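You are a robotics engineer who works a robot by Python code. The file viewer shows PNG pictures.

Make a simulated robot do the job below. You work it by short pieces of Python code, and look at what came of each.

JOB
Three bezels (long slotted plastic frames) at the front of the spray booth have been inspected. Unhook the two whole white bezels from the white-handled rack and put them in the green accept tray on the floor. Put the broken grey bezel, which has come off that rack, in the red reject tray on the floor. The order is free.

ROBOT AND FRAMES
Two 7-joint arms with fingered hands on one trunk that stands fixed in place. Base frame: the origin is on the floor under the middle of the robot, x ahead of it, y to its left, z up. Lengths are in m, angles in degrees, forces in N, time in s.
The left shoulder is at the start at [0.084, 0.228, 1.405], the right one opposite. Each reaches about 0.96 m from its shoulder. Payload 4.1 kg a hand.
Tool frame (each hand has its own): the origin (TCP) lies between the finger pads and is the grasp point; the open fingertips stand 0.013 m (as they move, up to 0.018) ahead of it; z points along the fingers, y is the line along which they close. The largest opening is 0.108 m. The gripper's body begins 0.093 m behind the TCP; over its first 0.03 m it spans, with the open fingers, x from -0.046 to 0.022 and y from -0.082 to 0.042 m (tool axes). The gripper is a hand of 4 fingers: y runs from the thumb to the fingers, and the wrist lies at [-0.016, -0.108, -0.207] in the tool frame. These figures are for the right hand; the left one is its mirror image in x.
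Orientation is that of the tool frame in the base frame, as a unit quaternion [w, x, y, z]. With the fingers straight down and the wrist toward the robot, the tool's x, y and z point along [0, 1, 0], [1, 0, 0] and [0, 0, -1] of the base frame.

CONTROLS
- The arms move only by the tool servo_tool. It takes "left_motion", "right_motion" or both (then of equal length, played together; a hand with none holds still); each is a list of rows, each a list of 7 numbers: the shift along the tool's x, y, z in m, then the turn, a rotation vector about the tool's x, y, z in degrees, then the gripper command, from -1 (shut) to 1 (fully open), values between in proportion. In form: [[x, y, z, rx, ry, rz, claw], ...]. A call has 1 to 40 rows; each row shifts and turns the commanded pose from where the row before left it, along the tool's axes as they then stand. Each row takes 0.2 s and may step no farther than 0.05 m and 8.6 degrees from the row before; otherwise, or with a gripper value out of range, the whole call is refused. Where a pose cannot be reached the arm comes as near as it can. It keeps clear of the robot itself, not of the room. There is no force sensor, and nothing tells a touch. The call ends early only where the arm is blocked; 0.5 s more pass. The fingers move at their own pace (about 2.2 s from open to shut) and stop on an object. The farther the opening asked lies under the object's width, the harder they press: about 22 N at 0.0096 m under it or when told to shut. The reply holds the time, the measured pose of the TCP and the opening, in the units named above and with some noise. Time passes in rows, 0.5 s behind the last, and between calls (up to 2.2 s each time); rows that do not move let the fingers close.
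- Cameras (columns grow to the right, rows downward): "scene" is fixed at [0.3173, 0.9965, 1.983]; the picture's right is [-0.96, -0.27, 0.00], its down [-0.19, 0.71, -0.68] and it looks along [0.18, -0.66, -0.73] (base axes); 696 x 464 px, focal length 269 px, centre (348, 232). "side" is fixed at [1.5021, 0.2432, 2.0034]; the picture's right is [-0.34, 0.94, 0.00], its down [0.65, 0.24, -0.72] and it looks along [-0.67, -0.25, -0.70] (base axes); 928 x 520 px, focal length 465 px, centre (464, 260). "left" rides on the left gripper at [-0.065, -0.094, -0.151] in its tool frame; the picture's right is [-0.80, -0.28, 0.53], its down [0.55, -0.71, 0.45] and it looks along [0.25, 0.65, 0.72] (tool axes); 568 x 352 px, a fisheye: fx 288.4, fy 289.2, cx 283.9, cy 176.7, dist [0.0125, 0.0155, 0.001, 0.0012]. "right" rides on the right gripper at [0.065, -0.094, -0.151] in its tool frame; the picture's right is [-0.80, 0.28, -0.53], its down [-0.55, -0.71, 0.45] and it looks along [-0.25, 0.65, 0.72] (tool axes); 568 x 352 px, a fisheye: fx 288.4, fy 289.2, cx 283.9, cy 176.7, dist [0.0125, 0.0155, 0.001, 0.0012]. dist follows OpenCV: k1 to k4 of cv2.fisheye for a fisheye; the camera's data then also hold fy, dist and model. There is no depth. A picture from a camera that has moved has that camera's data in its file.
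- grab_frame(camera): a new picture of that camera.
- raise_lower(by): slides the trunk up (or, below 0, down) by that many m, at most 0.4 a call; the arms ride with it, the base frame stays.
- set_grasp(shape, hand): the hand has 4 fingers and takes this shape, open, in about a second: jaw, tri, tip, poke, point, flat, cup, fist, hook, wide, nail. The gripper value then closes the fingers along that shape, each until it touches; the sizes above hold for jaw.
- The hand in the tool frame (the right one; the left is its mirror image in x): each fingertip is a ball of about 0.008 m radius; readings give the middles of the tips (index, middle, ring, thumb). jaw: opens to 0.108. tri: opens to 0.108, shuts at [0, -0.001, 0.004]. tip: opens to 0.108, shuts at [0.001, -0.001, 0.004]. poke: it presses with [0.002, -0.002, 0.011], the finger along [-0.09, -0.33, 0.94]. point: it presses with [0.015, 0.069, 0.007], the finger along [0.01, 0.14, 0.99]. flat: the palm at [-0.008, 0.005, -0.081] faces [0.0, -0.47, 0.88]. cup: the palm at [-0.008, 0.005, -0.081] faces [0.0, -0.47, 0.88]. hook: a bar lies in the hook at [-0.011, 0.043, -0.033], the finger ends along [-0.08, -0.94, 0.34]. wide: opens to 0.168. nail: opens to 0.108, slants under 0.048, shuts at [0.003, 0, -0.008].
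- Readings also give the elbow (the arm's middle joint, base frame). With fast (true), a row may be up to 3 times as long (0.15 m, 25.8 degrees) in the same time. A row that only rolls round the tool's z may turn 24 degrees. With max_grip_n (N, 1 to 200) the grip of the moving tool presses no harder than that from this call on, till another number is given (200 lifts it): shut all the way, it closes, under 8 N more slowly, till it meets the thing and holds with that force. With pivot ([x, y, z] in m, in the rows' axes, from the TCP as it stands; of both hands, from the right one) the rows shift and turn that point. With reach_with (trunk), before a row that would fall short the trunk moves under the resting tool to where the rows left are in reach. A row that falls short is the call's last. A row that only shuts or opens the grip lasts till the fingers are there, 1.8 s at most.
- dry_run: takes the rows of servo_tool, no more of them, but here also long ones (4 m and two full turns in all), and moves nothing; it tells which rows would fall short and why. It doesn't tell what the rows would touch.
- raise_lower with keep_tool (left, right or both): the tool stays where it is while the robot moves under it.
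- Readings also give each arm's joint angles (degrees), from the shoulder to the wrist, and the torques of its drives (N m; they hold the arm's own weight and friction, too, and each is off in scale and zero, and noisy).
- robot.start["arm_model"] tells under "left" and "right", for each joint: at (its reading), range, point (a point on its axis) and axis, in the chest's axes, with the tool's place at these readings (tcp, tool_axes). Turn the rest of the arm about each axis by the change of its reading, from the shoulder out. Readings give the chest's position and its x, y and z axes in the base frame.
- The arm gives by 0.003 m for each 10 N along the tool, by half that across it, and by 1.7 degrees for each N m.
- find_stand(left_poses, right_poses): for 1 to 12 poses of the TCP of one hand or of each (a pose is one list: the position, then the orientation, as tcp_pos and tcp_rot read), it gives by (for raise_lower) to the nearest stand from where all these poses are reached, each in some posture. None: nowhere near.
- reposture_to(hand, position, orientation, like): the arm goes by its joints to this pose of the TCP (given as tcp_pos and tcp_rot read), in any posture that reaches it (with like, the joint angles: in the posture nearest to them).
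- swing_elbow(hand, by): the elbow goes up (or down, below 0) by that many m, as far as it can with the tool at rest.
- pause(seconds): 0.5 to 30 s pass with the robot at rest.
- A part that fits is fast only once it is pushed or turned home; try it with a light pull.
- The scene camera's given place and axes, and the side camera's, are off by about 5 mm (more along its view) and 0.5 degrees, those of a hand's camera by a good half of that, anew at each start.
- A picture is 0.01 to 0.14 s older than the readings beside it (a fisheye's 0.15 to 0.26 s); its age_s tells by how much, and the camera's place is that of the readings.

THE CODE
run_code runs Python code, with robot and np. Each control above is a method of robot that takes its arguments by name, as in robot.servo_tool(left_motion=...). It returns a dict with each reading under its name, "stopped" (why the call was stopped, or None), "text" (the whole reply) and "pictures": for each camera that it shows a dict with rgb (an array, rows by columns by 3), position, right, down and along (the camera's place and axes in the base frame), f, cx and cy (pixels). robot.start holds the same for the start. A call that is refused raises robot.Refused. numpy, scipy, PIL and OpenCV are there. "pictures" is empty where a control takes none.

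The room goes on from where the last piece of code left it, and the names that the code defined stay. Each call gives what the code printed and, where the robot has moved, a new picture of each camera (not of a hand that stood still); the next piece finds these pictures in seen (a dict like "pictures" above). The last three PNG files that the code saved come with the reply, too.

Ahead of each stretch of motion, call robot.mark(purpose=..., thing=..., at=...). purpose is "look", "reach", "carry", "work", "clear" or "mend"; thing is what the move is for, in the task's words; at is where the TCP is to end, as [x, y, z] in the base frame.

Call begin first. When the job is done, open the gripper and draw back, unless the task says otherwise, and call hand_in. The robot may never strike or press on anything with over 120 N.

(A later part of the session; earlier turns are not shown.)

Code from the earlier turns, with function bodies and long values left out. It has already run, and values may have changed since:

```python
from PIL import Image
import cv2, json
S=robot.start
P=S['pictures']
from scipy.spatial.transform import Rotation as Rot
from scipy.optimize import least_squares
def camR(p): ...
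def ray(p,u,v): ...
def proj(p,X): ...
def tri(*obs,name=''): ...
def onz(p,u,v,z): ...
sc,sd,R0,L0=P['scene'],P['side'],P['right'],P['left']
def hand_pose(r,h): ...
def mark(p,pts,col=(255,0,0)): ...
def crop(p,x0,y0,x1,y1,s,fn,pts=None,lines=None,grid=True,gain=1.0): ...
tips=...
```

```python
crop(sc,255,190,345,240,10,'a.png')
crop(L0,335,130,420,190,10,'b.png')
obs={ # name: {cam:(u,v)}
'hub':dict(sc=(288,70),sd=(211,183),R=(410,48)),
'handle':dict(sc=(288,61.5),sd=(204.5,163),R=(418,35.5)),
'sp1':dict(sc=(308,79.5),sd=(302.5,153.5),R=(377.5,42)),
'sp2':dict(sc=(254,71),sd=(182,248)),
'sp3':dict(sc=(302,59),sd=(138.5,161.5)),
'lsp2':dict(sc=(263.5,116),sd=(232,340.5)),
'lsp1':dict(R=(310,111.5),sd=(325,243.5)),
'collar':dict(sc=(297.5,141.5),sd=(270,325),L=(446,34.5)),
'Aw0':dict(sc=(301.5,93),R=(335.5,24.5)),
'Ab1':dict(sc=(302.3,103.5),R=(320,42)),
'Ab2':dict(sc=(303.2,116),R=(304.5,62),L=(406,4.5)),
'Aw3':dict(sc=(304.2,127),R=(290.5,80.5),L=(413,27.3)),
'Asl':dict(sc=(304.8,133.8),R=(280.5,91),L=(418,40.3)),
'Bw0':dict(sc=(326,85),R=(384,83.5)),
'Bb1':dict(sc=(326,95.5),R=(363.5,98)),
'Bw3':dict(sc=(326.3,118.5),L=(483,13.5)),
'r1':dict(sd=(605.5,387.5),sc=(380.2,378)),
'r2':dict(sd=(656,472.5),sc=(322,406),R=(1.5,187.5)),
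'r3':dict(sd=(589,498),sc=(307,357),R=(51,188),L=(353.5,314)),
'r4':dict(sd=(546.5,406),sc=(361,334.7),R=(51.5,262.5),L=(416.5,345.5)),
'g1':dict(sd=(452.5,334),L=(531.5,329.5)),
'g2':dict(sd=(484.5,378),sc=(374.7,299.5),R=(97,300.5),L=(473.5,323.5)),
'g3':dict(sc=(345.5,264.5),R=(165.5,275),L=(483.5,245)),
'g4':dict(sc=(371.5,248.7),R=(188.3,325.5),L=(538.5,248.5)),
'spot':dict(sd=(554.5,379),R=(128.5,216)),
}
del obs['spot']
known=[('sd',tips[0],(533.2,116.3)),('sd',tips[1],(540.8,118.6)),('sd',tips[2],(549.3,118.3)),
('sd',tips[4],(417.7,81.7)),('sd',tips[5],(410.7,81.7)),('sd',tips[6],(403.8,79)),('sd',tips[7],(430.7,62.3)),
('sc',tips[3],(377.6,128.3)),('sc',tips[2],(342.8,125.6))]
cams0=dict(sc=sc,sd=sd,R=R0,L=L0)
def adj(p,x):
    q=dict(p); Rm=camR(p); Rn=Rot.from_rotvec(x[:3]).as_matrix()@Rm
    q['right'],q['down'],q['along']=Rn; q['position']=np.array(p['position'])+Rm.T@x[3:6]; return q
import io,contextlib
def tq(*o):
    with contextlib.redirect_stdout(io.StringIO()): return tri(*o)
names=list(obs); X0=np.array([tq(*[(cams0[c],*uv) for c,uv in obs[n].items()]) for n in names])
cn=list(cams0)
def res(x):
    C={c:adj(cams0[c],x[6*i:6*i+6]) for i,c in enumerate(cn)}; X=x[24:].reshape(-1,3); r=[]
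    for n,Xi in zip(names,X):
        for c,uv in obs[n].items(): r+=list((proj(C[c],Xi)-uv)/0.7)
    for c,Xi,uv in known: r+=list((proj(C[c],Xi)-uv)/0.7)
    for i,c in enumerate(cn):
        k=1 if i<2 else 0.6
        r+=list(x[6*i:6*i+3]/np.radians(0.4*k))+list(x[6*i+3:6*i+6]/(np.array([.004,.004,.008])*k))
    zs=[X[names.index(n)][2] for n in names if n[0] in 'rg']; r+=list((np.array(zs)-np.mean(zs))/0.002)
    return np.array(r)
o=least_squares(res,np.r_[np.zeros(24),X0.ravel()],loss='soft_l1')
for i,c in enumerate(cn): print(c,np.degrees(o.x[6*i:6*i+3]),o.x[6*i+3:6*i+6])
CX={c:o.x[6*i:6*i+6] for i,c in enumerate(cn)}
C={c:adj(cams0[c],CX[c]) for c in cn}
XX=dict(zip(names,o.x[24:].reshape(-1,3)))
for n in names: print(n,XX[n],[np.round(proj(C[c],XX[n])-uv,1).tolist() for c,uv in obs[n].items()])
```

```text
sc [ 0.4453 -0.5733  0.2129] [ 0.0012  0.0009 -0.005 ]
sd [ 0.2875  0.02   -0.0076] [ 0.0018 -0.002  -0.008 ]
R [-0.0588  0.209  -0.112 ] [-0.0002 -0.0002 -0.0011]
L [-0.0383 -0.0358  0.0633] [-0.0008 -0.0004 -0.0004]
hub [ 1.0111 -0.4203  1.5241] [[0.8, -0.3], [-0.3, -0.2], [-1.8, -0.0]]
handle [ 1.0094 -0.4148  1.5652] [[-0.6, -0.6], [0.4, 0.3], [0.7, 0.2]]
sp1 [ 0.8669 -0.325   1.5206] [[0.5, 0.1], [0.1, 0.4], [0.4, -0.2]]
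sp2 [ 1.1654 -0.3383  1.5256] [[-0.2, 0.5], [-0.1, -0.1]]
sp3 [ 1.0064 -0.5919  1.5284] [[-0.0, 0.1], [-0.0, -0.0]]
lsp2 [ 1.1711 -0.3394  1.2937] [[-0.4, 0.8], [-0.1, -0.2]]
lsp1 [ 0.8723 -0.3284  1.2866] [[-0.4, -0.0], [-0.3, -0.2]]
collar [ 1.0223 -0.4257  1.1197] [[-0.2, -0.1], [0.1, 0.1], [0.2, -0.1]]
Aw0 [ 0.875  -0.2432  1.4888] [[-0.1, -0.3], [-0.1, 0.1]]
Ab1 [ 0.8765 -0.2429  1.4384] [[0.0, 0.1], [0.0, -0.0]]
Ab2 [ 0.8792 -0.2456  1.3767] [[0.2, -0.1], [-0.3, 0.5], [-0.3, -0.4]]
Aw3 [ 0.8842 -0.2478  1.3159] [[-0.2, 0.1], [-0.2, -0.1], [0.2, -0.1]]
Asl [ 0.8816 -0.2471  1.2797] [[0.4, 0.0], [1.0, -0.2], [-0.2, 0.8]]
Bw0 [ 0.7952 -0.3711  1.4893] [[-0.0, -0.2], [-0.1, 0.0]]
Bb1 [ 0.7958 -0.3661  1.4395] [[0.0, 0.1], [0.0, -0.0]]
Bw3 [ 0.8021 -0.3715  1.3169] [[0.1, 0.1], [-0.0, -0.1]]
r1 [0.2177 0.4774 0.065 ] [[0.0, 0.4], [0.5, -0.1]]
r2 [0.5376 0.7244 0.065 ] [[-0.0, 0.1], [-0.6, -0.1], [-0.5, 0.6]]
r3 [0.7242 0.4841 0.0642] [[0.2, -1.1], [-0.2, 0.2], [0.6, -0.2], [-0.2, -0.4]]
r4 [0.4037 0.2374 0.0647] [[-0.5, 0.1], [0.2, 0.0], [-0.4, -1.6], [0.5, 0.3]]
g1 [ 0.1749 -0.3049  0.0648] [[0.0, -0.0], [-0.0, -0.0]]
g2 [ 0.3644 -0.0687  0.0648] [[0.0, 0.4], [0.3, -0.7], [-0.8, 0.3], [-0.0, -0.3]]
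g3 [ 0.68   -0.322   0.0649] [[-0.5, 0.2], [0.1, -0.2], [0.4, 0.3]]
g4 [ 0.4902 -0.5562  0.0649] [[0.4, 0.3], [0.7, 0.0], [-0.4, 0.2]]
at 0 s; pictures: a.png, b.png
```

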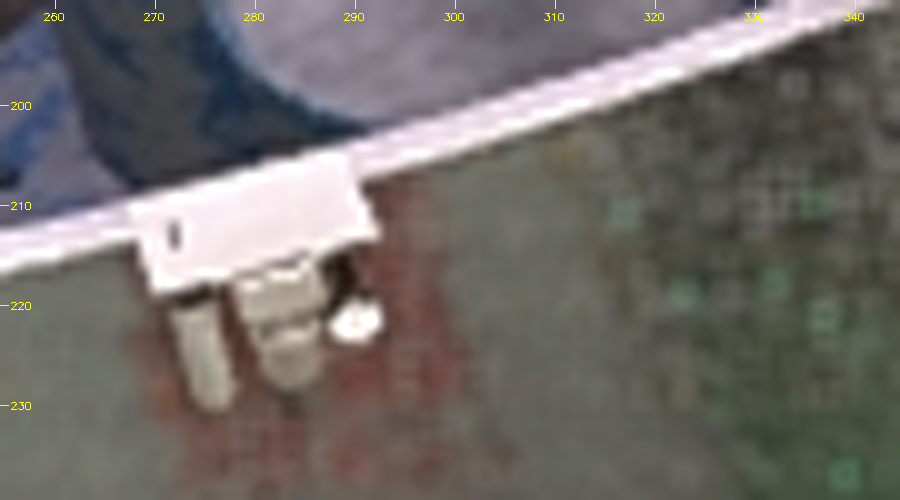

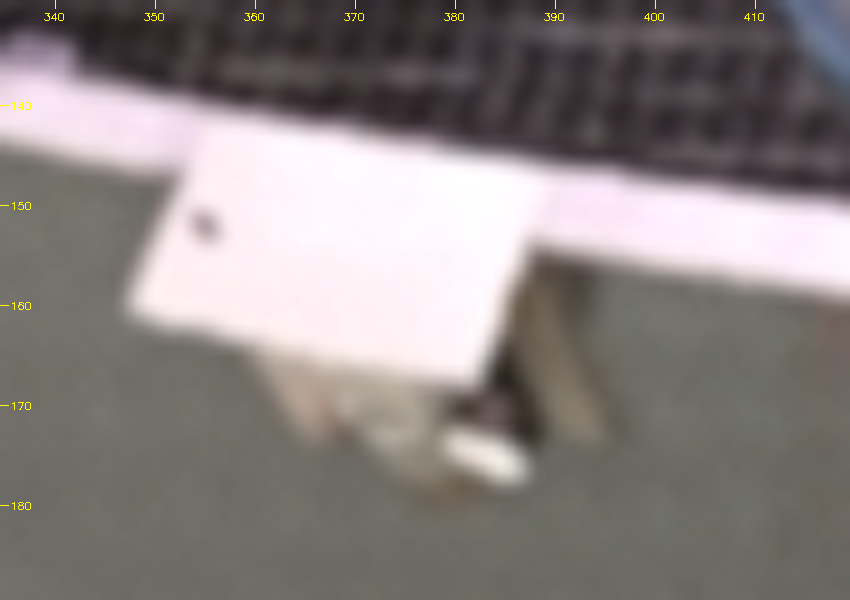

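```python
sc,sd,R0,L0=C['sc'],C['sd'],C['R'],C['L']
a=tri((sc,270.3,219),(sd,454.3,437.5),(L0,347,161),(R0,171.5,97.5),name='plate c1')
b=tri((sc,292.7,213.2),(sd,439.5,392.5),(L0,382.3,168),(R0,172.5,127.5),name='plate c2')
zw=a[2]
W=[onz(sd,u,v,zw) for u,v in [(433,493),(401,365),(371,300),(200,137),(260,171),(285,190)]]+[onz(sc,u,v,zw) for u,v in [(260,213),(300,203),(330,193),(100,235),(170,230),(400,160)]]+[onz(L0,u,v,zw) for u,v in [(410,153.5),(540,164)]]
W=np.array(W);print(W)
def fitc(W):
    o=least_squares(lambda x:np.hypot(W[:,0]-x[0],W[:,1]-x[1])-x[2],[W[:,0].mean()+0.3,W[:,1].mean(),1.0],loss='soft_l1',f_scale=0.01);print(o.x,o.fun);return o.x
WC=fitc(W)
# disc
for z in (0.98,1.0,1.02,1.04):
    D=np.array([onz(sd,u,v,z) for u,v in [(240,363),(250,341),(275,391),(255,387),(327,349),(300,383)]]); print(z);fitc(D)
    D=np.array([onz(L0,u,v,z) for u,v in [(455,41.5),(424,56),(484,59),(455,87.5),(435,85)]]);fitc(D)
crop(sd,275,290,345,400,10,'a.png')
crop(sc,275,140,330,178,18,'b.png')
crop(R0,250,105,315,195,12,'c.png')
```

```text
plate c1 [1.0294 0.0458 0.8835] [[-0.2, -0.2], [0.0, 0.2], [0.4, 0.3], [-0.1, -0.1]]
plate c2 [ 0.9249 -0.0363  0.8809] [[-0.1, -0.1], [0.3, -0.1], [-0.3, 1.5], [1.4, -0.1]]
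[[ 1.1679  0.0466  0.8835]
 [ 0.8849 -0.1703  0.8835]
 [ 0.7003 -0.3644  0.8835]
 [ 0.0762 -1.6114  0.8835]
 [ 0.2162 -1.1614  0.8835]
 [ 0.2956 -0.9773  0.8835]
 [ 1.1084  0.0175  0.8835]
 [ 0.9151 -0.1294  0.8835]
 [ 0.7673 -0.2711  0.8835]
 [ 1.8587  0.4088  0.8835]
 [ 1.5215  0.2757  0.8835]
 [ 0.3871 -0.774   0.8835]
 [ 0.9137 -0.1405  0.8835]
 [ 0.6309 -0.4345  0.8835]]
[ 2.7031 -2.1275  2.674 ] [-0.0125 -0.0026 -0.0057  0.0032 -0.006  -0.0059 -0.0011  0.0073  0.0081 -0.0008  0.004   0.0086  0.      0.0019]
0.98
[808.9406  -8.5946 807.9082] [-0.003   0.0626 -0.0379 -0.0462  0.1136  0.0026]
[ 1.0426 -0.441   0.1118] [ 0.0018 -0.0016 -0.0012  0.0002  0.0008]
1.0
[603.269   -7.0423 602.2235] [-0.0031  0.0612 -0.0371 -0.0454  0.1114  0.0026]
[ 1.0247 -0.4282  0.1086] [ 0.0017 -0.0015 -0.0012  0.0002  0.0008]
1.02
[970.5743 -11.9254 969.5525] [-0.0031  0.0599 -0.0364 -0.0445  0.1093  0.0026]
[ 1.0069 -0.4154  0.1054] [ 0.0017 -0.0015 -0.0012  0.0002  0.0008]
1.04
[1468.3859  -18.8551 1467.4034] [-0.0031  0.0586 -0.0356 -0.0436  0.1072  0.0026]
[ 0.9891 -0.4027  0.1022] [ 0.0016 -0.0014 -0.0011  0.0002  0.0007]
at 0 s; pictures: a.png, b.png, c.png
```

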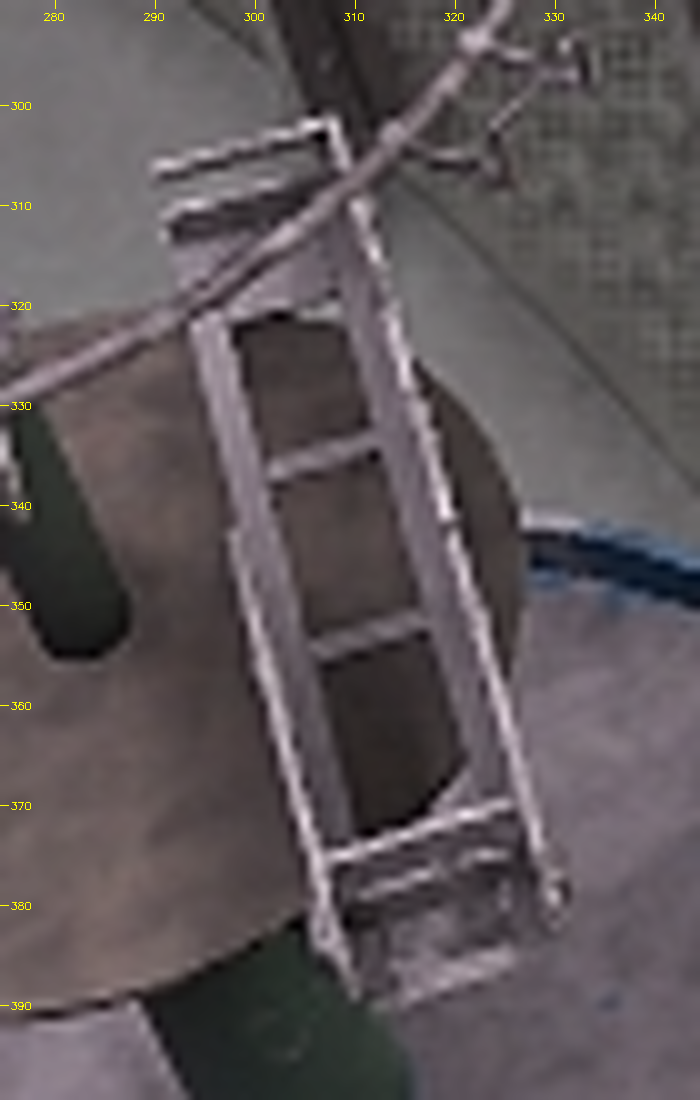

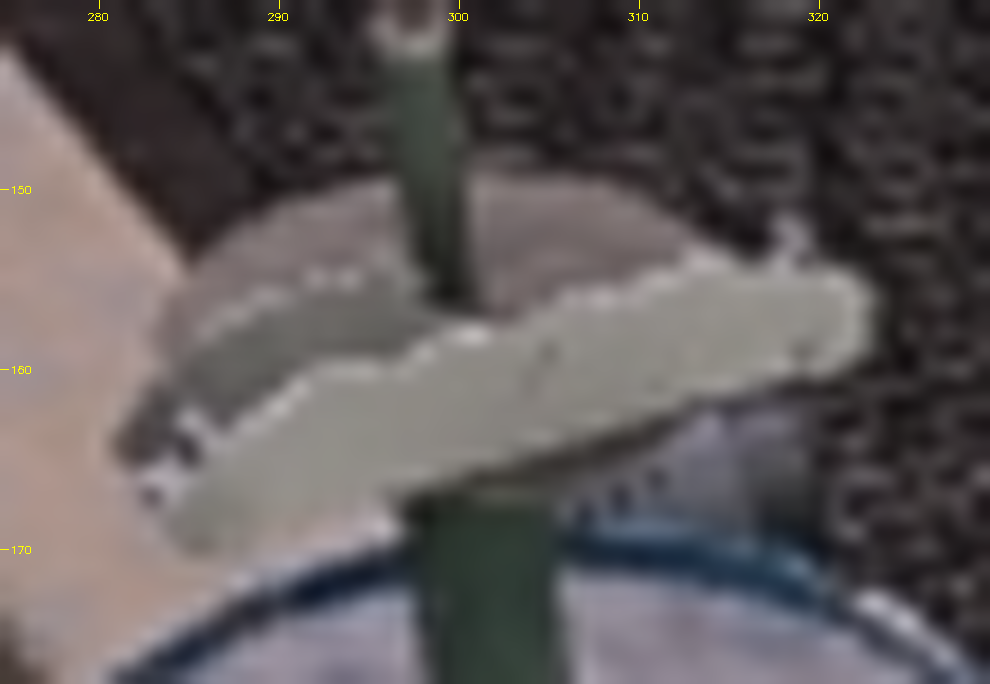

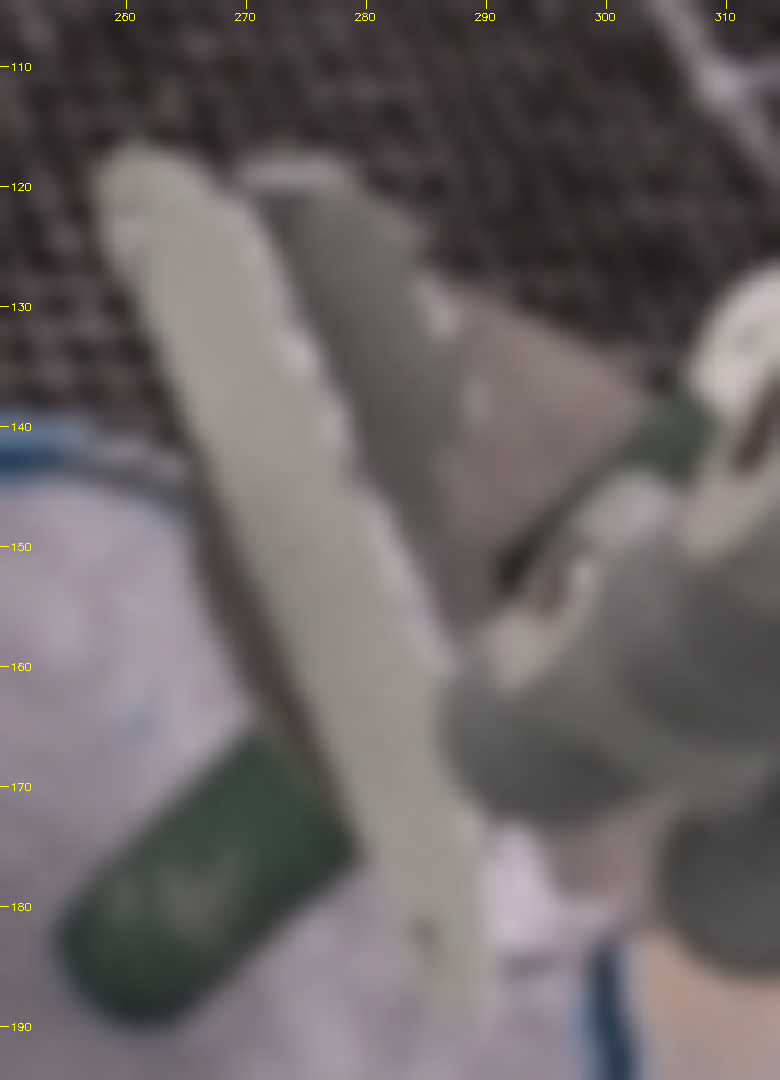

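```python
def fitc2(W,c0):
    o=least_squares(lambda x:np.hypot(W[:,0]-x[0],W[:,1]-x[1])-x[2],c0);print(o.x,o.fun);return o.x
for z in (0.99,1.0,1.01):
    D=np.array([onz(sd,u,v,z) for u,v in [(240,363),(250,341),(275,390),(255,386),(327,345),(300,383)]]); print(z);fitc2(D,[1.02,-.42,.1])
zd=1.003
for n,uv in dict(w0l=(297.5,321.5),w0r=(309,319),b1l=(301.5,336.5),b1r=(312.5,333.3),b2l=(305.7,354.8),b2r=(317.3,351.3),flo_l=(293.5,321),flo_l2=(298,343),endl=(291.2,313)).items():
    print(n,onz(sd,*uv,zd))
tri((sd,289.8,306.2),(sc,318.5,152),(L0,486,63.5),name='far bar free end')
tri((sd,307.5,301.8),(sc,321.5,154.5),(L0,488.5,70),name='far bar root')
tri((sd,307.3,375.5),(sc,284.5,160),(L0,412.5,62.5),name='near bar far end')
tri((sd,326,369.7),(sc,286.3,163.7),(L0,412,72),name='near bar near end')
tri((sd,330.5,379),(sc,283.8,167.8),(L0,405.7,79),(R0,260,117),name='near tip')
# hooks in side view: assume symmetric about rack axis
hub=XX['hub']
for n,uvs in dict(h1=[(97,215),(78.5,221),(72.5,212.5),(100,224),(81.5,230),(75,221)],h2=[(119,175),(104.5,173.5),(99.5,166),(110,184),(95.5,183),(89.3,175.5)],h3=[(134,245),(122,256.5),(115,248.5),(150,247.5),(138.5,259),(131.5,251)],h4=[(160,150),(155,146),(151,138),(174,144.5),(170.5,141),(166,133)],h5=[(226,134),(228.5,129),(225.5,121),(239.5,134),(242.3,128.5),(239.5,121)]).items():
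    print(n)
    zr=1.5245
    a=onz(sd,*uvs[0],zr);b=onz(sd,*uvs[3],zr); m=(a+b)/2-hub; ang=np.arctan2(m[1],m[0]); er=np.array([np.cos(ang),np.sin(ang),0]); et=np.array([-er[1],er[0],0])
    print(' ang',np.degrees(ang),'r',np.hypot(*m[:2]),'width',np.linalg.norm(a-b))
    for base,ii in ((a,(1,2)),(b,(4,5))):
        for i in ii:
            o_,d=ray(sd,*uvs[i]); t=((base-o_)@et)/(d@et); X=o_+t*d-base; print('   ',round(X@er,4),round(X[2],4))
```

```text
0.99
[ 1.0139 -0.4325  0.1087] [ 0.0011 -0.0004 -0.     -0.001  -0.0002  0.0006]
1.0
[ 1.0187 -0.4259  0.1076] [ 0.001  -0.0004 -0.     -0.001  -0.0002  0.0006]
1.01
[ 1.0235 -0.4192  0.1065] [ 0.001  -0.0004 -0.     -0.001  -0.0002  0.0006]
w0l [ 0.9231 -0.4511  1.003 ]
w0r [ 0.9049 -0.4266  1.003 ]
b1l [ 0.962 -0.412  1.003]
b1r [ 0.943  -0.3904  1.003 ]
b2l [ 1.0072 -0.3687  1.003 ]
b2r [ 0.9878 -0.3467  1.003 ]
flo_l [ 0.9254 -0.4624  1.003 ]
flo_l2 [ 0.9829 -0.4085  1.003 ]
endl [ 0.9039 -0.4849  1.003 ]
far bar free end [ 0.9078 -0.4741  1.0398] [[0.4, 0.3], [-0.5, -0.5], [0.9, 1.0]]
far bar root [ 0.8772 -0.4459  1.0435] [[-2.3, -1.5], [-0.5, -0.6], [-0.7, 3.6]]
near bar far end [ 1.0745 -0.3107  1.0466] [[-1.3, -1.5], [-0.6, 0.0], [0.1, 1.3]]
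near bar near end [ 1.0458 -0.2809  1.0439] [[-2.3, -1.2], [-0.0, 0.0], [-1.0, 1.5]]
near tip [ 1.0563 -0.261   1.0248] [[-0.3, -0.1], [0.0, 0.1], [-0.1, 0.5], [0.5, -0.2]]
h1
 ang -34.06373848044445 r 0.17702153243491006 width 0.029245395729491926
    0.0265 -0.0
    0.026 0.0175
    0.0259 0.0002
    0.0255 0.0187
h2
 ang -73.13542563382136 r 0.17855399270344058 width 0.028327284399907355
    0.0263 0.0023
    0.0266 0.0183
    0.0263 0.0011
    0.0285 0.017
h3
 ang 6.679262226032757 r 0.17302236734209236 width 0.02803269773085831
    0.0255 -0.0008
    0.027 0.0171
    0.0251 -0.0008
    0.027 0.0174
h4
 ang -112.04524430186947 r 0.18021188782831932 width 0.027650205859279745
    0.0241 -0.0007
    0.0223 0.0178
    0.0133 0.0027
    0.0172 0.019
h5
 ang -152.7583303269528 r 0.17403359038471627 width 0.027869526388471958
    0.0214 -0.0003
    0.022 0.0175
    0.0251 -0.0012
    0.0249 0.016
at 0 s; pictures: none, as the robot has not moved
```

```python
def grab(cam,n=1):
    ims=[];
    for i in range(n):
        r=robot.grab_frame(camera=cam); p=r['pictures'][cam]; ims.append(p['rgb'].astype(float))
    p=dict(p); p['rgb']=np.mean(ims,0).round().astype(np.uint8)
    return adj(p,CX[{'scene':'sc','side':'sd','left':'L','right':'R'}[cam]])
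sd=grab('side',4); R0=grab('right',4); sc=grab('scene',4); L0=grab('left',4)
crop(sd,275,115,345,190,15,'a.png')
crop(R0,325,0,420,100,11,'b.png',gain=2.0)
crop(sc,285,65,335,140,15,'c.png',gain=2.0)
```

```text
at 0 s; pictures: a.png, b.png, c.png
```

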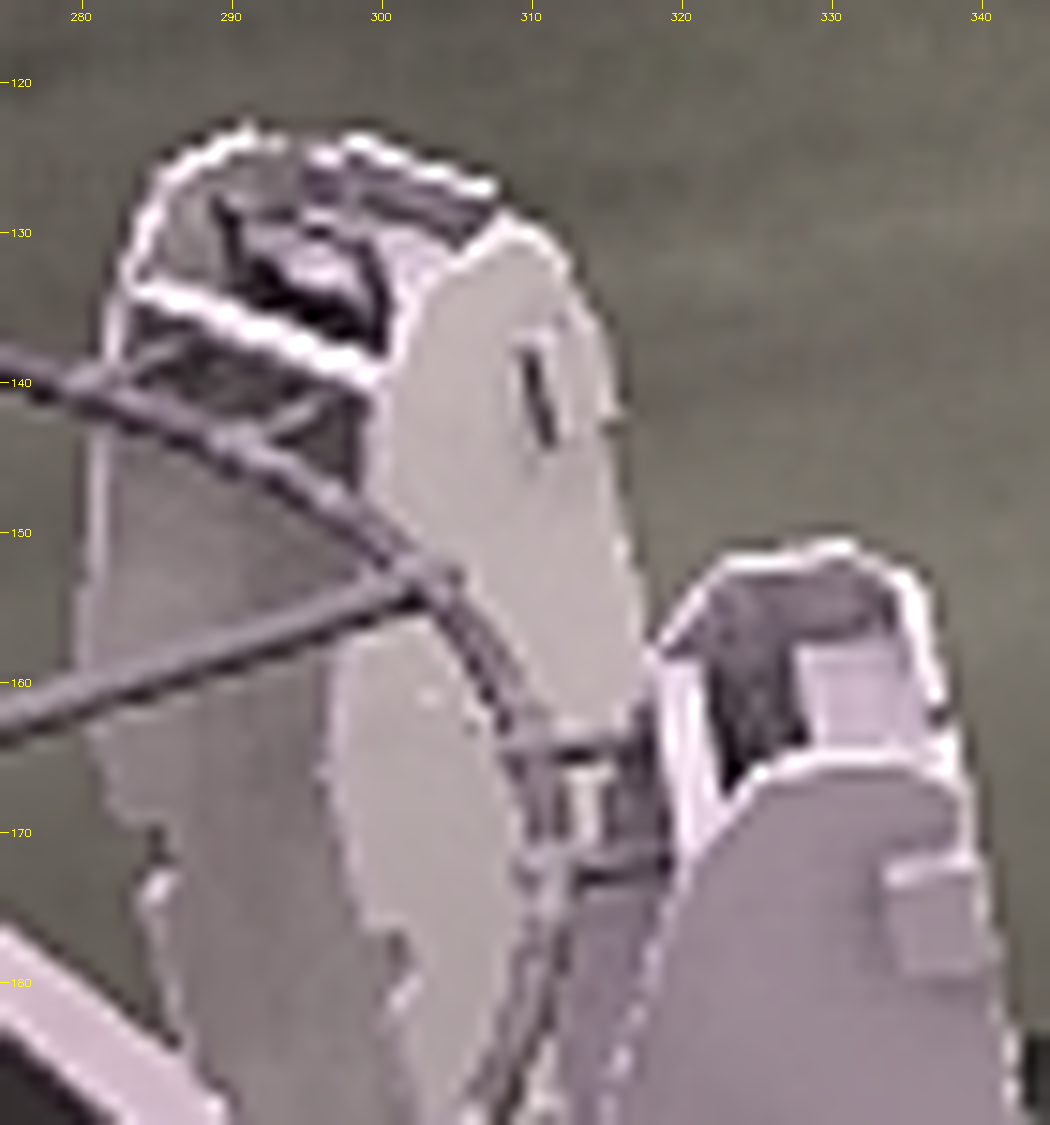

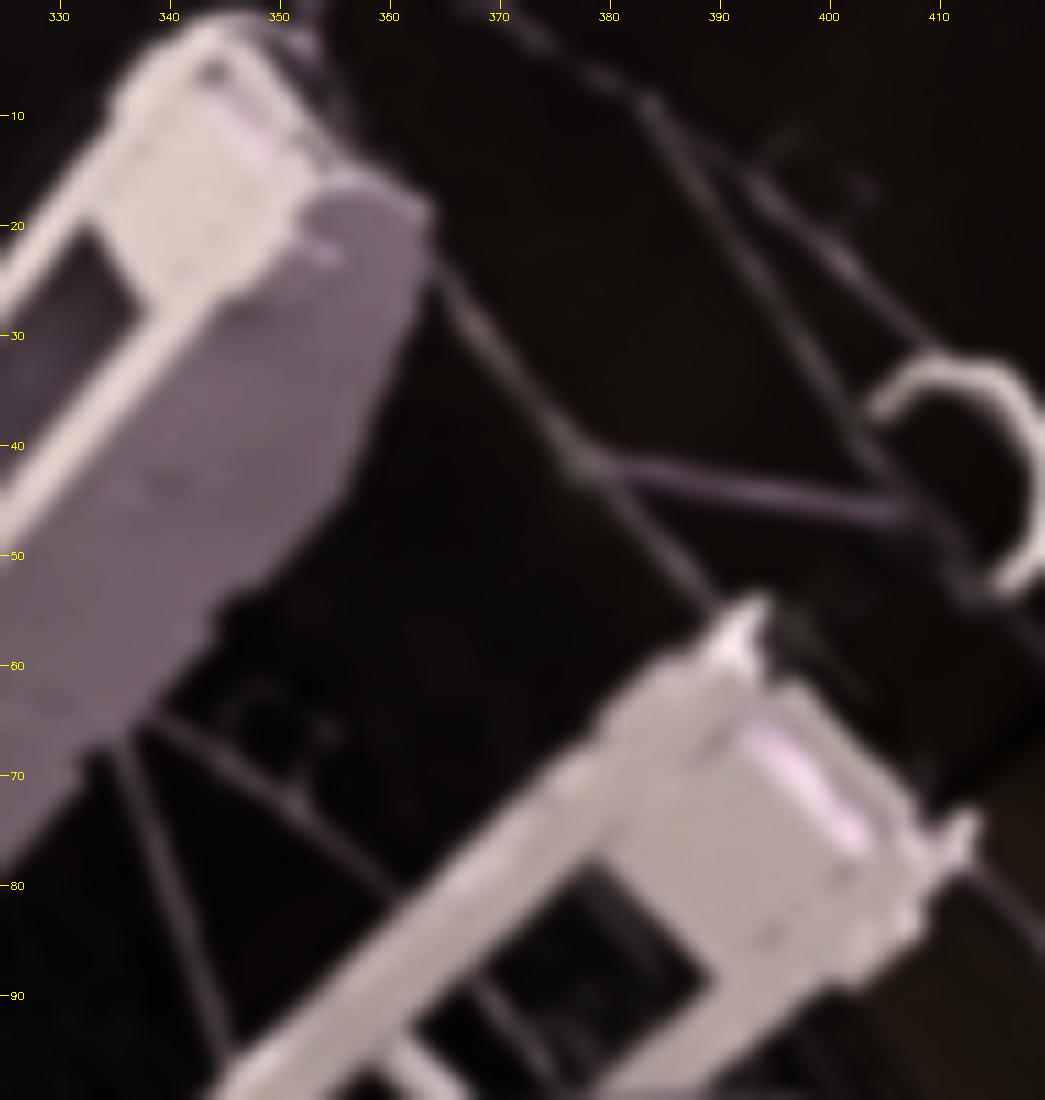

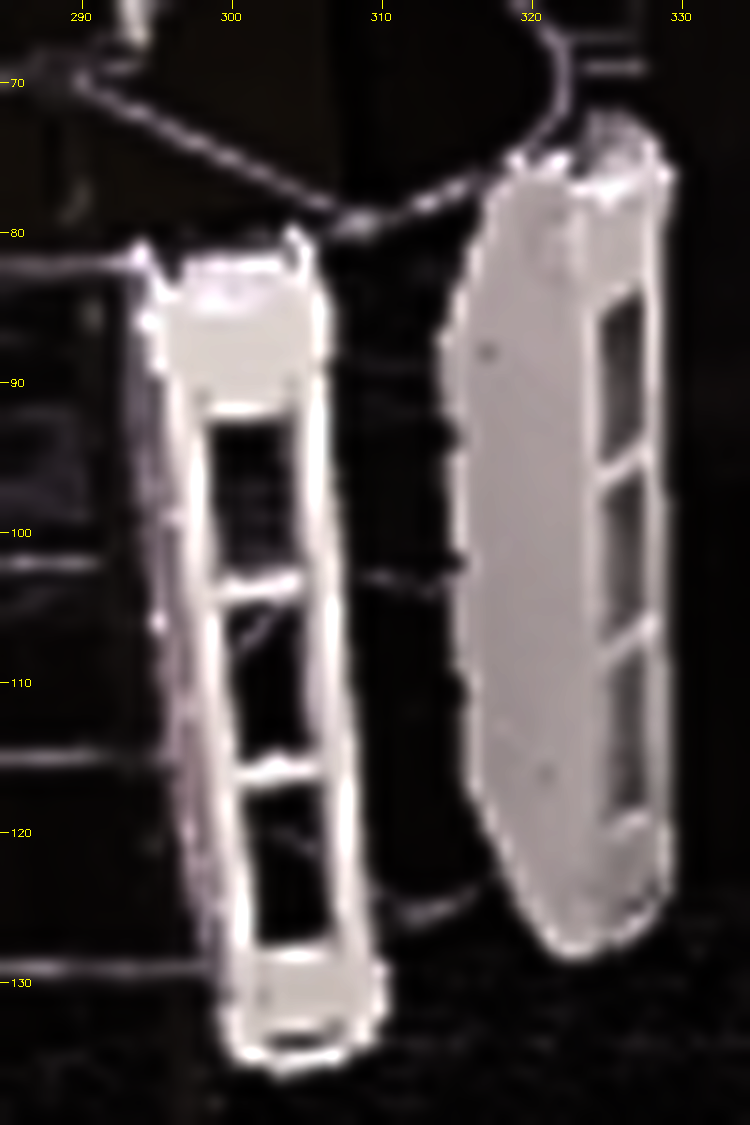

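```python
def ortho(p,O,e1,e2,r1,r2,res=0.0005,gain=1.0):
    a=np.arange(r1[0],r1[1],res); b=np.arange(r2[1],r2[0],-res)
    A,B=np.meshgrid(a,b); X=O+A[...,None]*e1+B[...,None]*e2
    uv=proj(p,X).astype(np.float32); im=cv2.remap(np.ascontiguousarray(p['rgb']),uv[...,0],uv[...,1],cv2.INTER_CUBIC)
    im=(255*(im/255.)**gain).astype(np.uint8)
    for t in np.arange(np.ceil(r1[0]*50)/50,r1[1],0.02):
        x=int((t-r1[0])/res); im[::6,x]=(0,255,255); cv2.putText(im,'%d'%round(t*1000),(x-10,10),cv2.FONT_HERSHEY_SIMPLEX,0.3,(255,255,0),1)
    for t in np.arange(np.ceil(r2[0]*50)/50,r2[1],0.02):
        y=min(int((r2[1]-t)/res),im.shape[0]-1); im[y,::6]=(0,255,255); cv2.putText(im,'%d'%round(t*1000),(0,y),cv2.FONT_HERSHEY_SIMPLEX,0.3,(255,255,0),1)
    return im
def save(ims,fn): Image.fromarray(np.hstack(ims)).save(fn)
ez=np.array([0,0,1.])
def rt(deg): a=np.radians(deg); return np.array([np.cos(a),np.sin(a),0]),np.array([-np.sin(a),np.cos(a),0])
O=np.array([hub[0],hub[1],0])
erA,etA=rt(127.3); erB,etB=rt(167)
save([ortho(sd,O-0.025*etA,erA,ez,(0.14,0.26),(1.24,1.57)),ortho(R0,O+0.025*etA,erA,ez,(0.14,0.26),(1.24,1.57)),ortho(sd,O-0.025*etB,erB,ez,(0.14,0.26),(1.24,1.57)),ortho(sc,O-0.025*etB,erB,ez,(0.14,0.26),(1.24,1.57))],'a.png')
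save([ortho(c,O+0.222*erA,etA,ez,(-0.05,0.05),(1.24,1.57)) for c in (sc,R0,L0)]+[ortho(c,O+0.222*erB,etB,ez,(-0.05,0.05),(1.24,1.57)) for c in (sc,R0,L0)],'b.png')
```

```text
at 0 s; pictures: a.png, b.png
```

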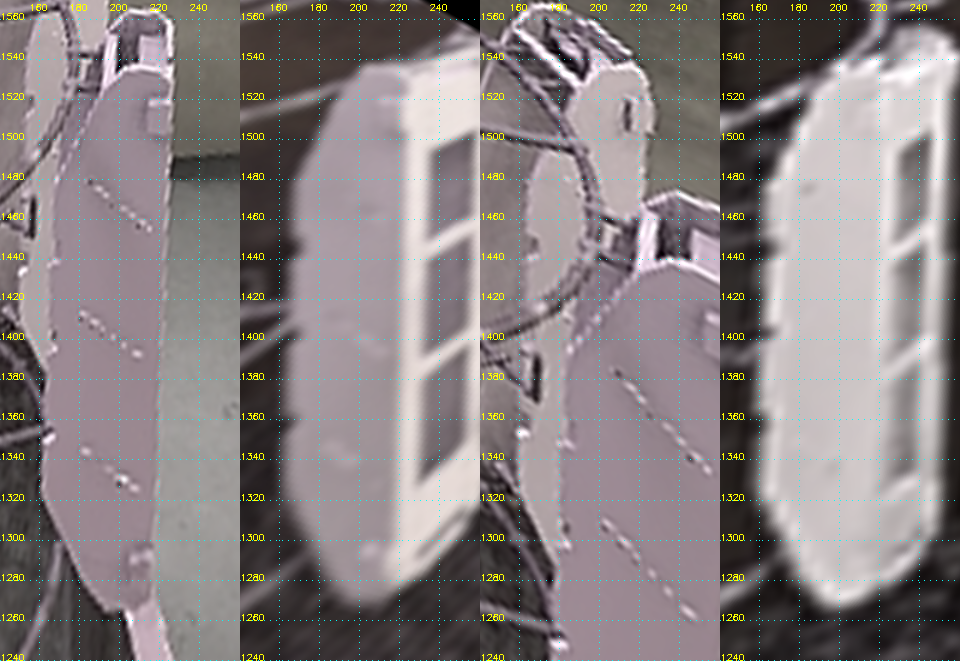

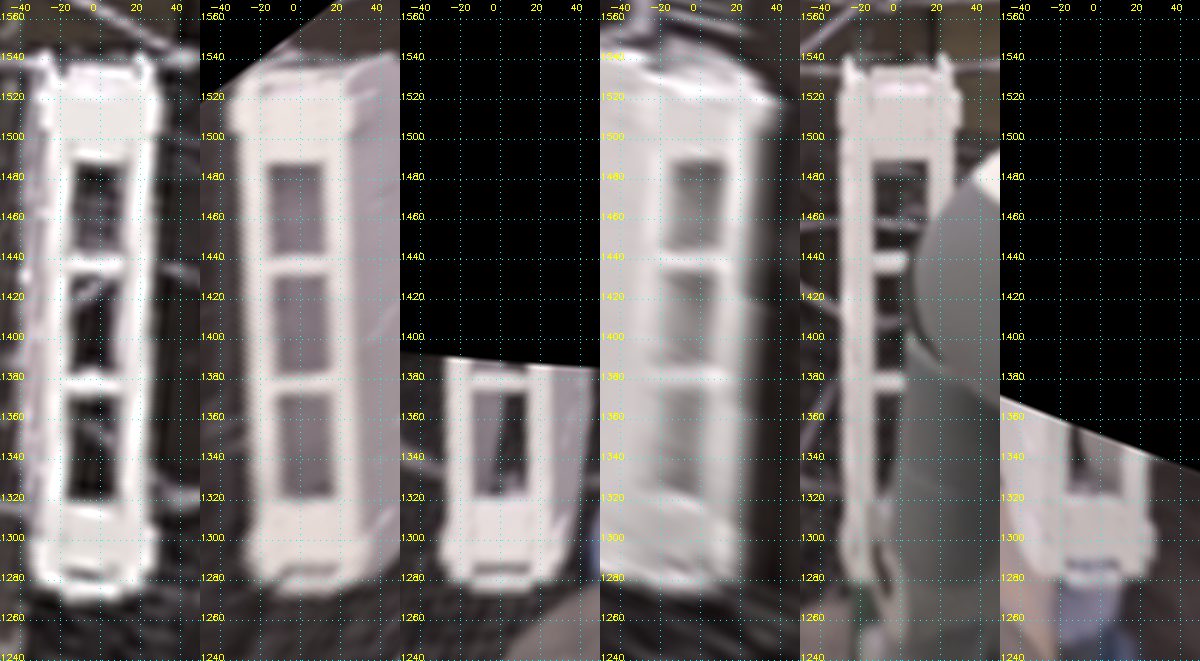

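```python
AM=S['arm_model']
def fk(h,q,chest_z=None,full=False):
    m=AM[h]; T=np.eye(4); pts=[]; axs=[]
    for i in range(7):
        p=np.array(m['point'][i]); a=np.array(m['axis'][i]); a=a/np.linalg.norm(a)
        pts.append(T[:3,:3]@p+T[:3,3]); axs.append(T[:3,:3]@a)
        th=np.radians(q[i]-m['at'][i]); K=np.array([[0,-a[2],a[1]],[a[2],0,-a[0]],[-a[1],a[0],0]])
        R=np.eye(3)+np.sin(th)*K+(1-np.cos(th))*K@K
        M=np.eye(4);M[:3,:3]=R;M[:3,3]=p-R@p; T=T@M
    tcp=T[:3,:3]@np.array(m['tcp'])+T[:3,3]; Rt=T[:3,:3]@np.array(m['tool_axes']).T
    c=np.array(S['chest position'],float); Rc=np.array(S['chest axes']).T
    if chest_z is not None: c[2]=chest_z
    if full: return Rc@tcp+c,Rc@Rt,np.array(pts)@Rc.T+c,np.array(axs)@Rc.T
    return Rc@tcp+c,Rc@Rt
for h in ('left','right'):
    o_=fk(h,S[h+'_joint angles'],full=True); print(o_[0],S[h+'_tcp_pos'],o_[2][3],S[h+'_elbow'])
def ik(h,p,R,q0,cz,it=100,w=0.0,qref=None):
    lo,hi=np.array(AM[h]['range']).T; q=np.clip(np.array(q0,float),lo+1,hi-1)
    for _ in range(it):
        t,Rt,pts,axs=fk(h,q,cz,True)
        e=np.r_[p-t,0.3*Rot.from_matrix(R@Rt.T).as_rotvec()]
        if np.linalg.norm(e)<1e-4: break
        J=np.vstack([np.cross(axs,t-pts).T,0.3*axs.T])
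        act=np.ones(7,bool)
        for k in range(3):
            Ja=J*act; dq=Ja.T@np.linalg.solve(Ja@Ja.T+4e-4*np.eye(6),e); dq=np.degrees(dq)
            bad=((q>=hi-1)&(dq>0))|((q<=lo+1)&(dq<0))
            if not bad.any(): break
            act&=~bad
        dq*=min(1,15/max(abs(dq).max(),1e-9)); q=np.clip(q+dq,lo+1,hi-1)
    return q,np.linalg.norm(e)
rng=np.random.default_rng(0)
def ikall(h,p,R,cz,n=12):
    lo,hi=np.array(AM[h]['range']).T; out=[]
    for i in range(n):
        q,e=ik(h,p,R,S[h+'_joint angles'] if i==0 else lo+(hi-lo)*(0.15+0.7*rng.random(7)),cz,60); out.append((e,q))
    return out
def Ryz(y,z):
    z=np.array(z,float);z/=np.linalg.norm(z);y=np.array(y,float);y=y-z*(y@z);y/=np.linalg.norm(y);return np.array([np.cross(y,z),y,z]).T
def quat(R): q=Rot.from_matrix(R).as_quat(); return [q[3],q[0],q[1],q[2]]
def show(h,p,R,cz,n=12):
    o_=ikall(h,p,R,cz,n); ok=[(e,q) for e,q in o_ if e<1e-3]
    print(h,'best err %.4f'%min(e for e,q in o_),len(ok))
    for e,q in ok[:5]: print('   ',np.round(q),'elbow',fk(h,q,cz,True)[2][3])
pA=O+0.2*erA+1.41*ez; pB=O+0.2*erB+1.41*ez
print('A');show('left',pA,Ryz(-etA,-erA),1.3683);show('right',pA,Ryz(-etA,-erA),1.3683)
print('B');show('right',pB,Ryz(-etB,-erB),1.3683);show('right',pB,Ryz(etB,-erB),1.3683)
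print(robot.find_stand(left_poses=[list(pA)+quat(Ryz(-etA,-erA))],right_poses=[list(pB)+quat(Ryz(-etB,-erB))]))
```

```text
[0.5074 0.0737 1.5313] [0.5112, 0.0725, 1.5293] [0.2713 0.4055 1.6904] [0.2707, 0.4039, 1.6909]
[ 0.4055 -0.2648  1.5176] [0.4086, -0.2668, 1.5148] [ 0.1844 -0.5569  1.5766] [0.1839, -0.5554, 1.5756]
A
left best err 0.0000 8
    [ 86. -14. -27.  21. -43. -26. 171.] elbow [0.4154 0.0336 1.3312]
    [ 87.  -6. -20.  36. 162.  33. -39.] elbow [0.4421 0.0788 1.3528]
    [ 86. -14. -27.  21. -43. -26. 171.] elbow [0.4154 0.0337 1.3312]
    [ 105.   -1.  -81.   27. -163.   32.   -3.] elbow [0.4342 0.064  1.4412]
    [  96.   -0.  -93.   32.    2.  -34. -161.] elbow [0.4462 0.0836 1.383 ]
right best err 0.0000 11
    [ 104.   47.  -96.   76. -161.   61. -171.] elbow [ 0.4281 -0.3643  1.5232]
    [ 101.   49. -111.   82.   10.  -62.   29.] elbow [ 0.4295 -0.3809  1.4991]
    [ 61.  -1.  25.  84. 157.  49.  92.] elbow [ 0.4249 -0.182   1.1998]
    [ 72. -16.  39.  70. -48. -35. -81.] elbow [ 0.4116 -0.0715  1.2478]
    [ 116.  -19.  118.   75.  -21.  -17. -167.] elbow [0.3885 0.0034 1.463 ]
B
right best err 0.0000 10
    [ 44.  33.   9. 102.  49. -56. -95.] elbow [ 0.3614 -0.4119  1.172 ]
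    [  55.   13.   47.   84. -134.   75.   43.] elbow [ 0.4132 -0.2939  1.1807]
    [ 44.  56.  -9.  80. -95.  31.  68.] elbow [ 0.3181 -0.5192  1.2562]
    [117.   8. 143.  98. 157.  92. -31.] elbow [ 0.4412 -0.1464  1.5299]
    [ 56.  74. -48.  84. -49.   5.  46.] elbow [ 0.2896 -0.5631  1.3616]
right best err 0.0000 10
    [  96.   58.  -89.   88. -163.   97.    7.] elbow [ 0.4001 -0.4383  1.4921]
    [ 59. -11.  34.  79. -80. -47. 128.] elbow [ 0.4012 -0.1254  1.1837]
    [ 61.  46. -50.  88. -17. -97. 171.] elbow [ 0.4029 -0.4374  1.2864]
    [115. -19. 119.  89. -10.   3.   1.] elbow [ 0.3933 -0.0007  1.4547]
    [ 55.  -3.  21.  79. -72. -57. 131.] elbow [ 0.4026 -0.1732  1.1657]
{'stopped': None, 'text': 'by: None', 'by': None, 'pictures': {}}
at 0 s; pictures: scene, side
```

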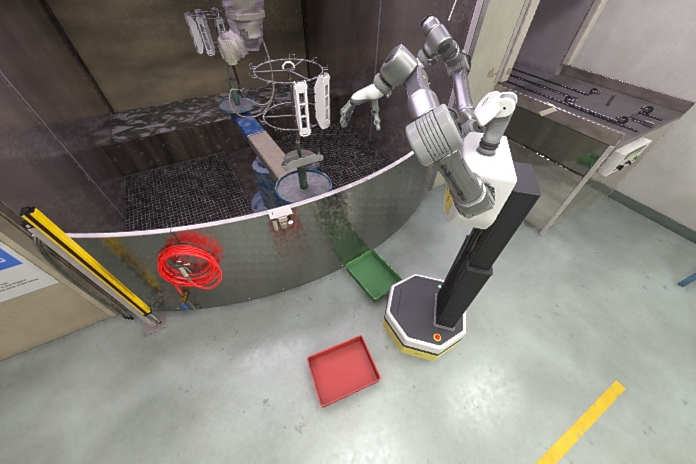

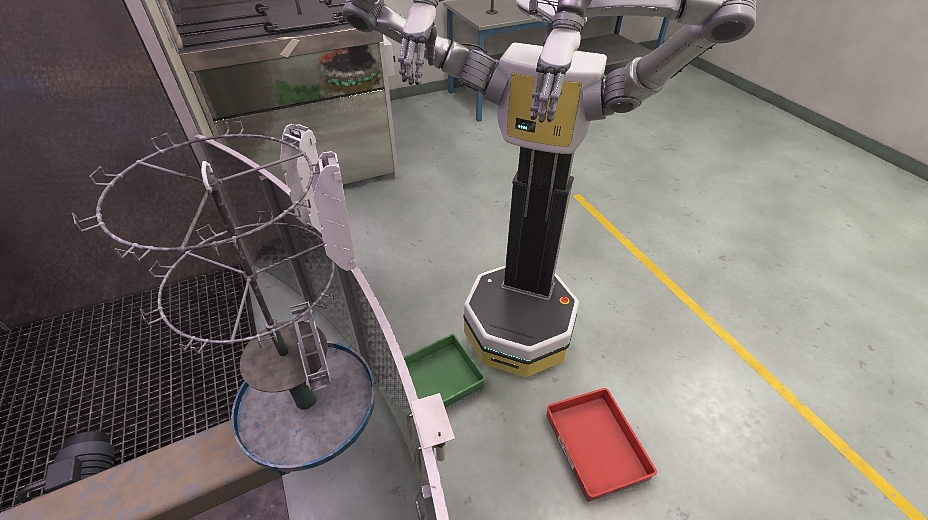

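```python
cur={h:hand_pose(S,h) for h in ('left','right')}
def row(p0,R0_,p1,R1,g): return list(R0_.T@(p1-p0))+list(np.degrees(Rot.from_matrix(R0_.T@R1).as_rotvec()))+[g]
def dry(h,poses,g=1,start=None):
    p,R=start or cur[h]; rows=[]
    for p1,R1 in poses: rows.append([float(a) for a in row(p,R,p1,R1,g)]); p,R=p1,R1
    r=robot.dry_run(**{h+'_motion':rows}); return r
def fs(h,poses): return robot.find_stand(**{h+'_poses':[[float(a) for a in list(p)+quat(R)] for p,R in poses]})['text']
RA=Ryz(-etA,-erA); RBi=Ryz(-etB,-erB); RBh=Ryz(etB,-erB)
for h,p,R,er in (('left',pA,RA,erA),('right',pA,RA,erA),('right',pB,RBi,erB),('right',pB,RBh,erB)):
    print(h,fs(h,[(p,R)])); r=dry(h,[(p+0.1*er,R),(p,R)]); print(r)
```

```text
left by: None
{'stopped': None, 'text': 'every row is in reach\nleft fingertips at the last pose, as now bent (base frame): [[0.939, -0.228, 1.421], [0.939, -0.228, 1.402], [0.938, -0.224, 1.384], [0.841, -0.3, 1.405]]', 'every row is in reach': '', 'left fingertips at the last pose, as now bent (base frame)': [[0.939, -0.228, 1.421], [0.939, -0.228, 1.402], [0.938, -0.224, 1.384], [0.841, -0.3, 1.405]], 'pictures': {}}
right by: 0.0
{'stopped': None, 'text': 'every row is in reach\nright fingertips at the last pose, as now bent (base frame): [[0.94, -0.225, 1.404], [0.941, -0.225, 1.423], [0.938, -0.221, 1.441], [0.842, -0.298, 1.42]]', 'every row is in reach': '', 'right fingertips at the last pose, as now bent (base frame)': [[0.94, -0.225, 1.404], [0.941, -0.225, 1.423], [0.938, -0.221, 1.441], [0.842, -0.298, 1.42]], 'pictures': {}}
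right by: 0.0
{'stopped': None, 'text': 'right hand would fall short: row 1, 2 (row 1: joint 5, 7 at its end (1 is at the shoulder); short by 0.015 m and 6.0 degrees; another posture of the arm reaches the last pose; with reach_with the robot looks for a place from which the rows are in reach)\nright fingertips at the last pose, as now bent (base frame): [[0.833, -0.315, 1.404], [0.833, -0.314, 1.423], [0.829, -0.313, 1.441], [0.804, -0.433, 1.42]]', 'right hand would fall short': 'row 1, 2 (row 1: joint 5, 7 at its end (1 is at the shoulder); short by 0.015 m and 6.0 degrees; another posture of the arm reaches the last pose; with reach_with the robot looks for a place from which the rows are in reach)', 'right fingertips at the last pose, as now bent (base frame)': [[0.833, -0.315, 1.404], [0.833, -0.314, 1.423], [0.829, -0.313, 1.441], [0.804, -0.433, 1.42]], 'pictures': {}}
right by: 0.0
{'stopped': None, 'text': 'every row is in reach\nright fingertips at the last pose, as now bent (base frame): [[0.806, -0.434, 1.422], [0.806, -0.435, 1.403], [0.802, -0.434, 1.384], [0.831, -0.314, 1.406]]', 'every row is in reach': '', 'right fingertips at the last pose, as now bent (base frame)': [[0.806, -0.434, 1.422], [0.806, -0.435, 1.403], [0.802, -0.434, 1.384], [0.831, -0.314, 1.406]], 'pictures': {}}
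at 0 s; pictures: scene, side
```

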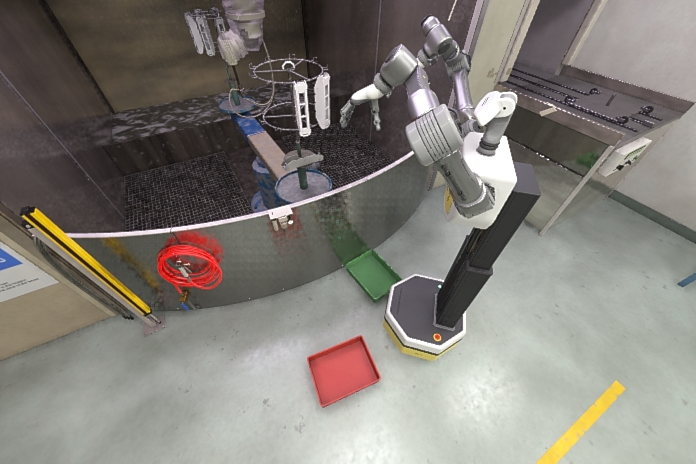

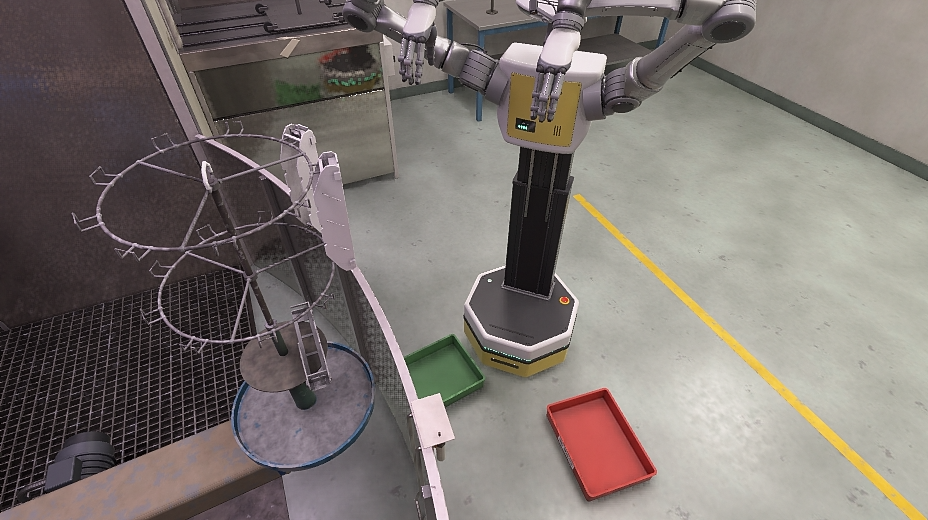

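```python
crop(sd,450,40,620,390,3,'a.png')
crop(sc,375,130,545,370,4,'b.png')
for d in (0.19,0.18,0.17):
    print(d,dry('left',[(pA+0.1*erA,RA),(O+d*erA+1.41*ez,RA),(O+d*erA+1.44*ez,RA)])['text'].split('\n')[0])
```

```text
0.19 left hand would fall short: row 2, 3 (row 2: joint 7 at its end (1 is at the shoulder); short by 0.008 m and 0.0 degrees; another posture of the arm reaches the last pose; with reach_with the robot looks for a place from which the rows are in reach)
0.18 left hand would fall short: row 2, 3 (row 2: joint 7 at its end (1 is at the shoulder); short by 0.017 m and 0.0 degrees; another posture of the arm reaches the last pose; with reach_with the robot looks for a place from which the rows are in reach)
0.17 left hand would fall short: row 2, 3 (row 2: joint 7 at its end (1 is at the shoulder); short by 0.028 m and 0.0 degrees; no clear posture reaches the last pose from here; with reach_with the robot looks for a place from which the rows are in reach)
at 0 s; pictures: scene, side, a.png, b.png
```

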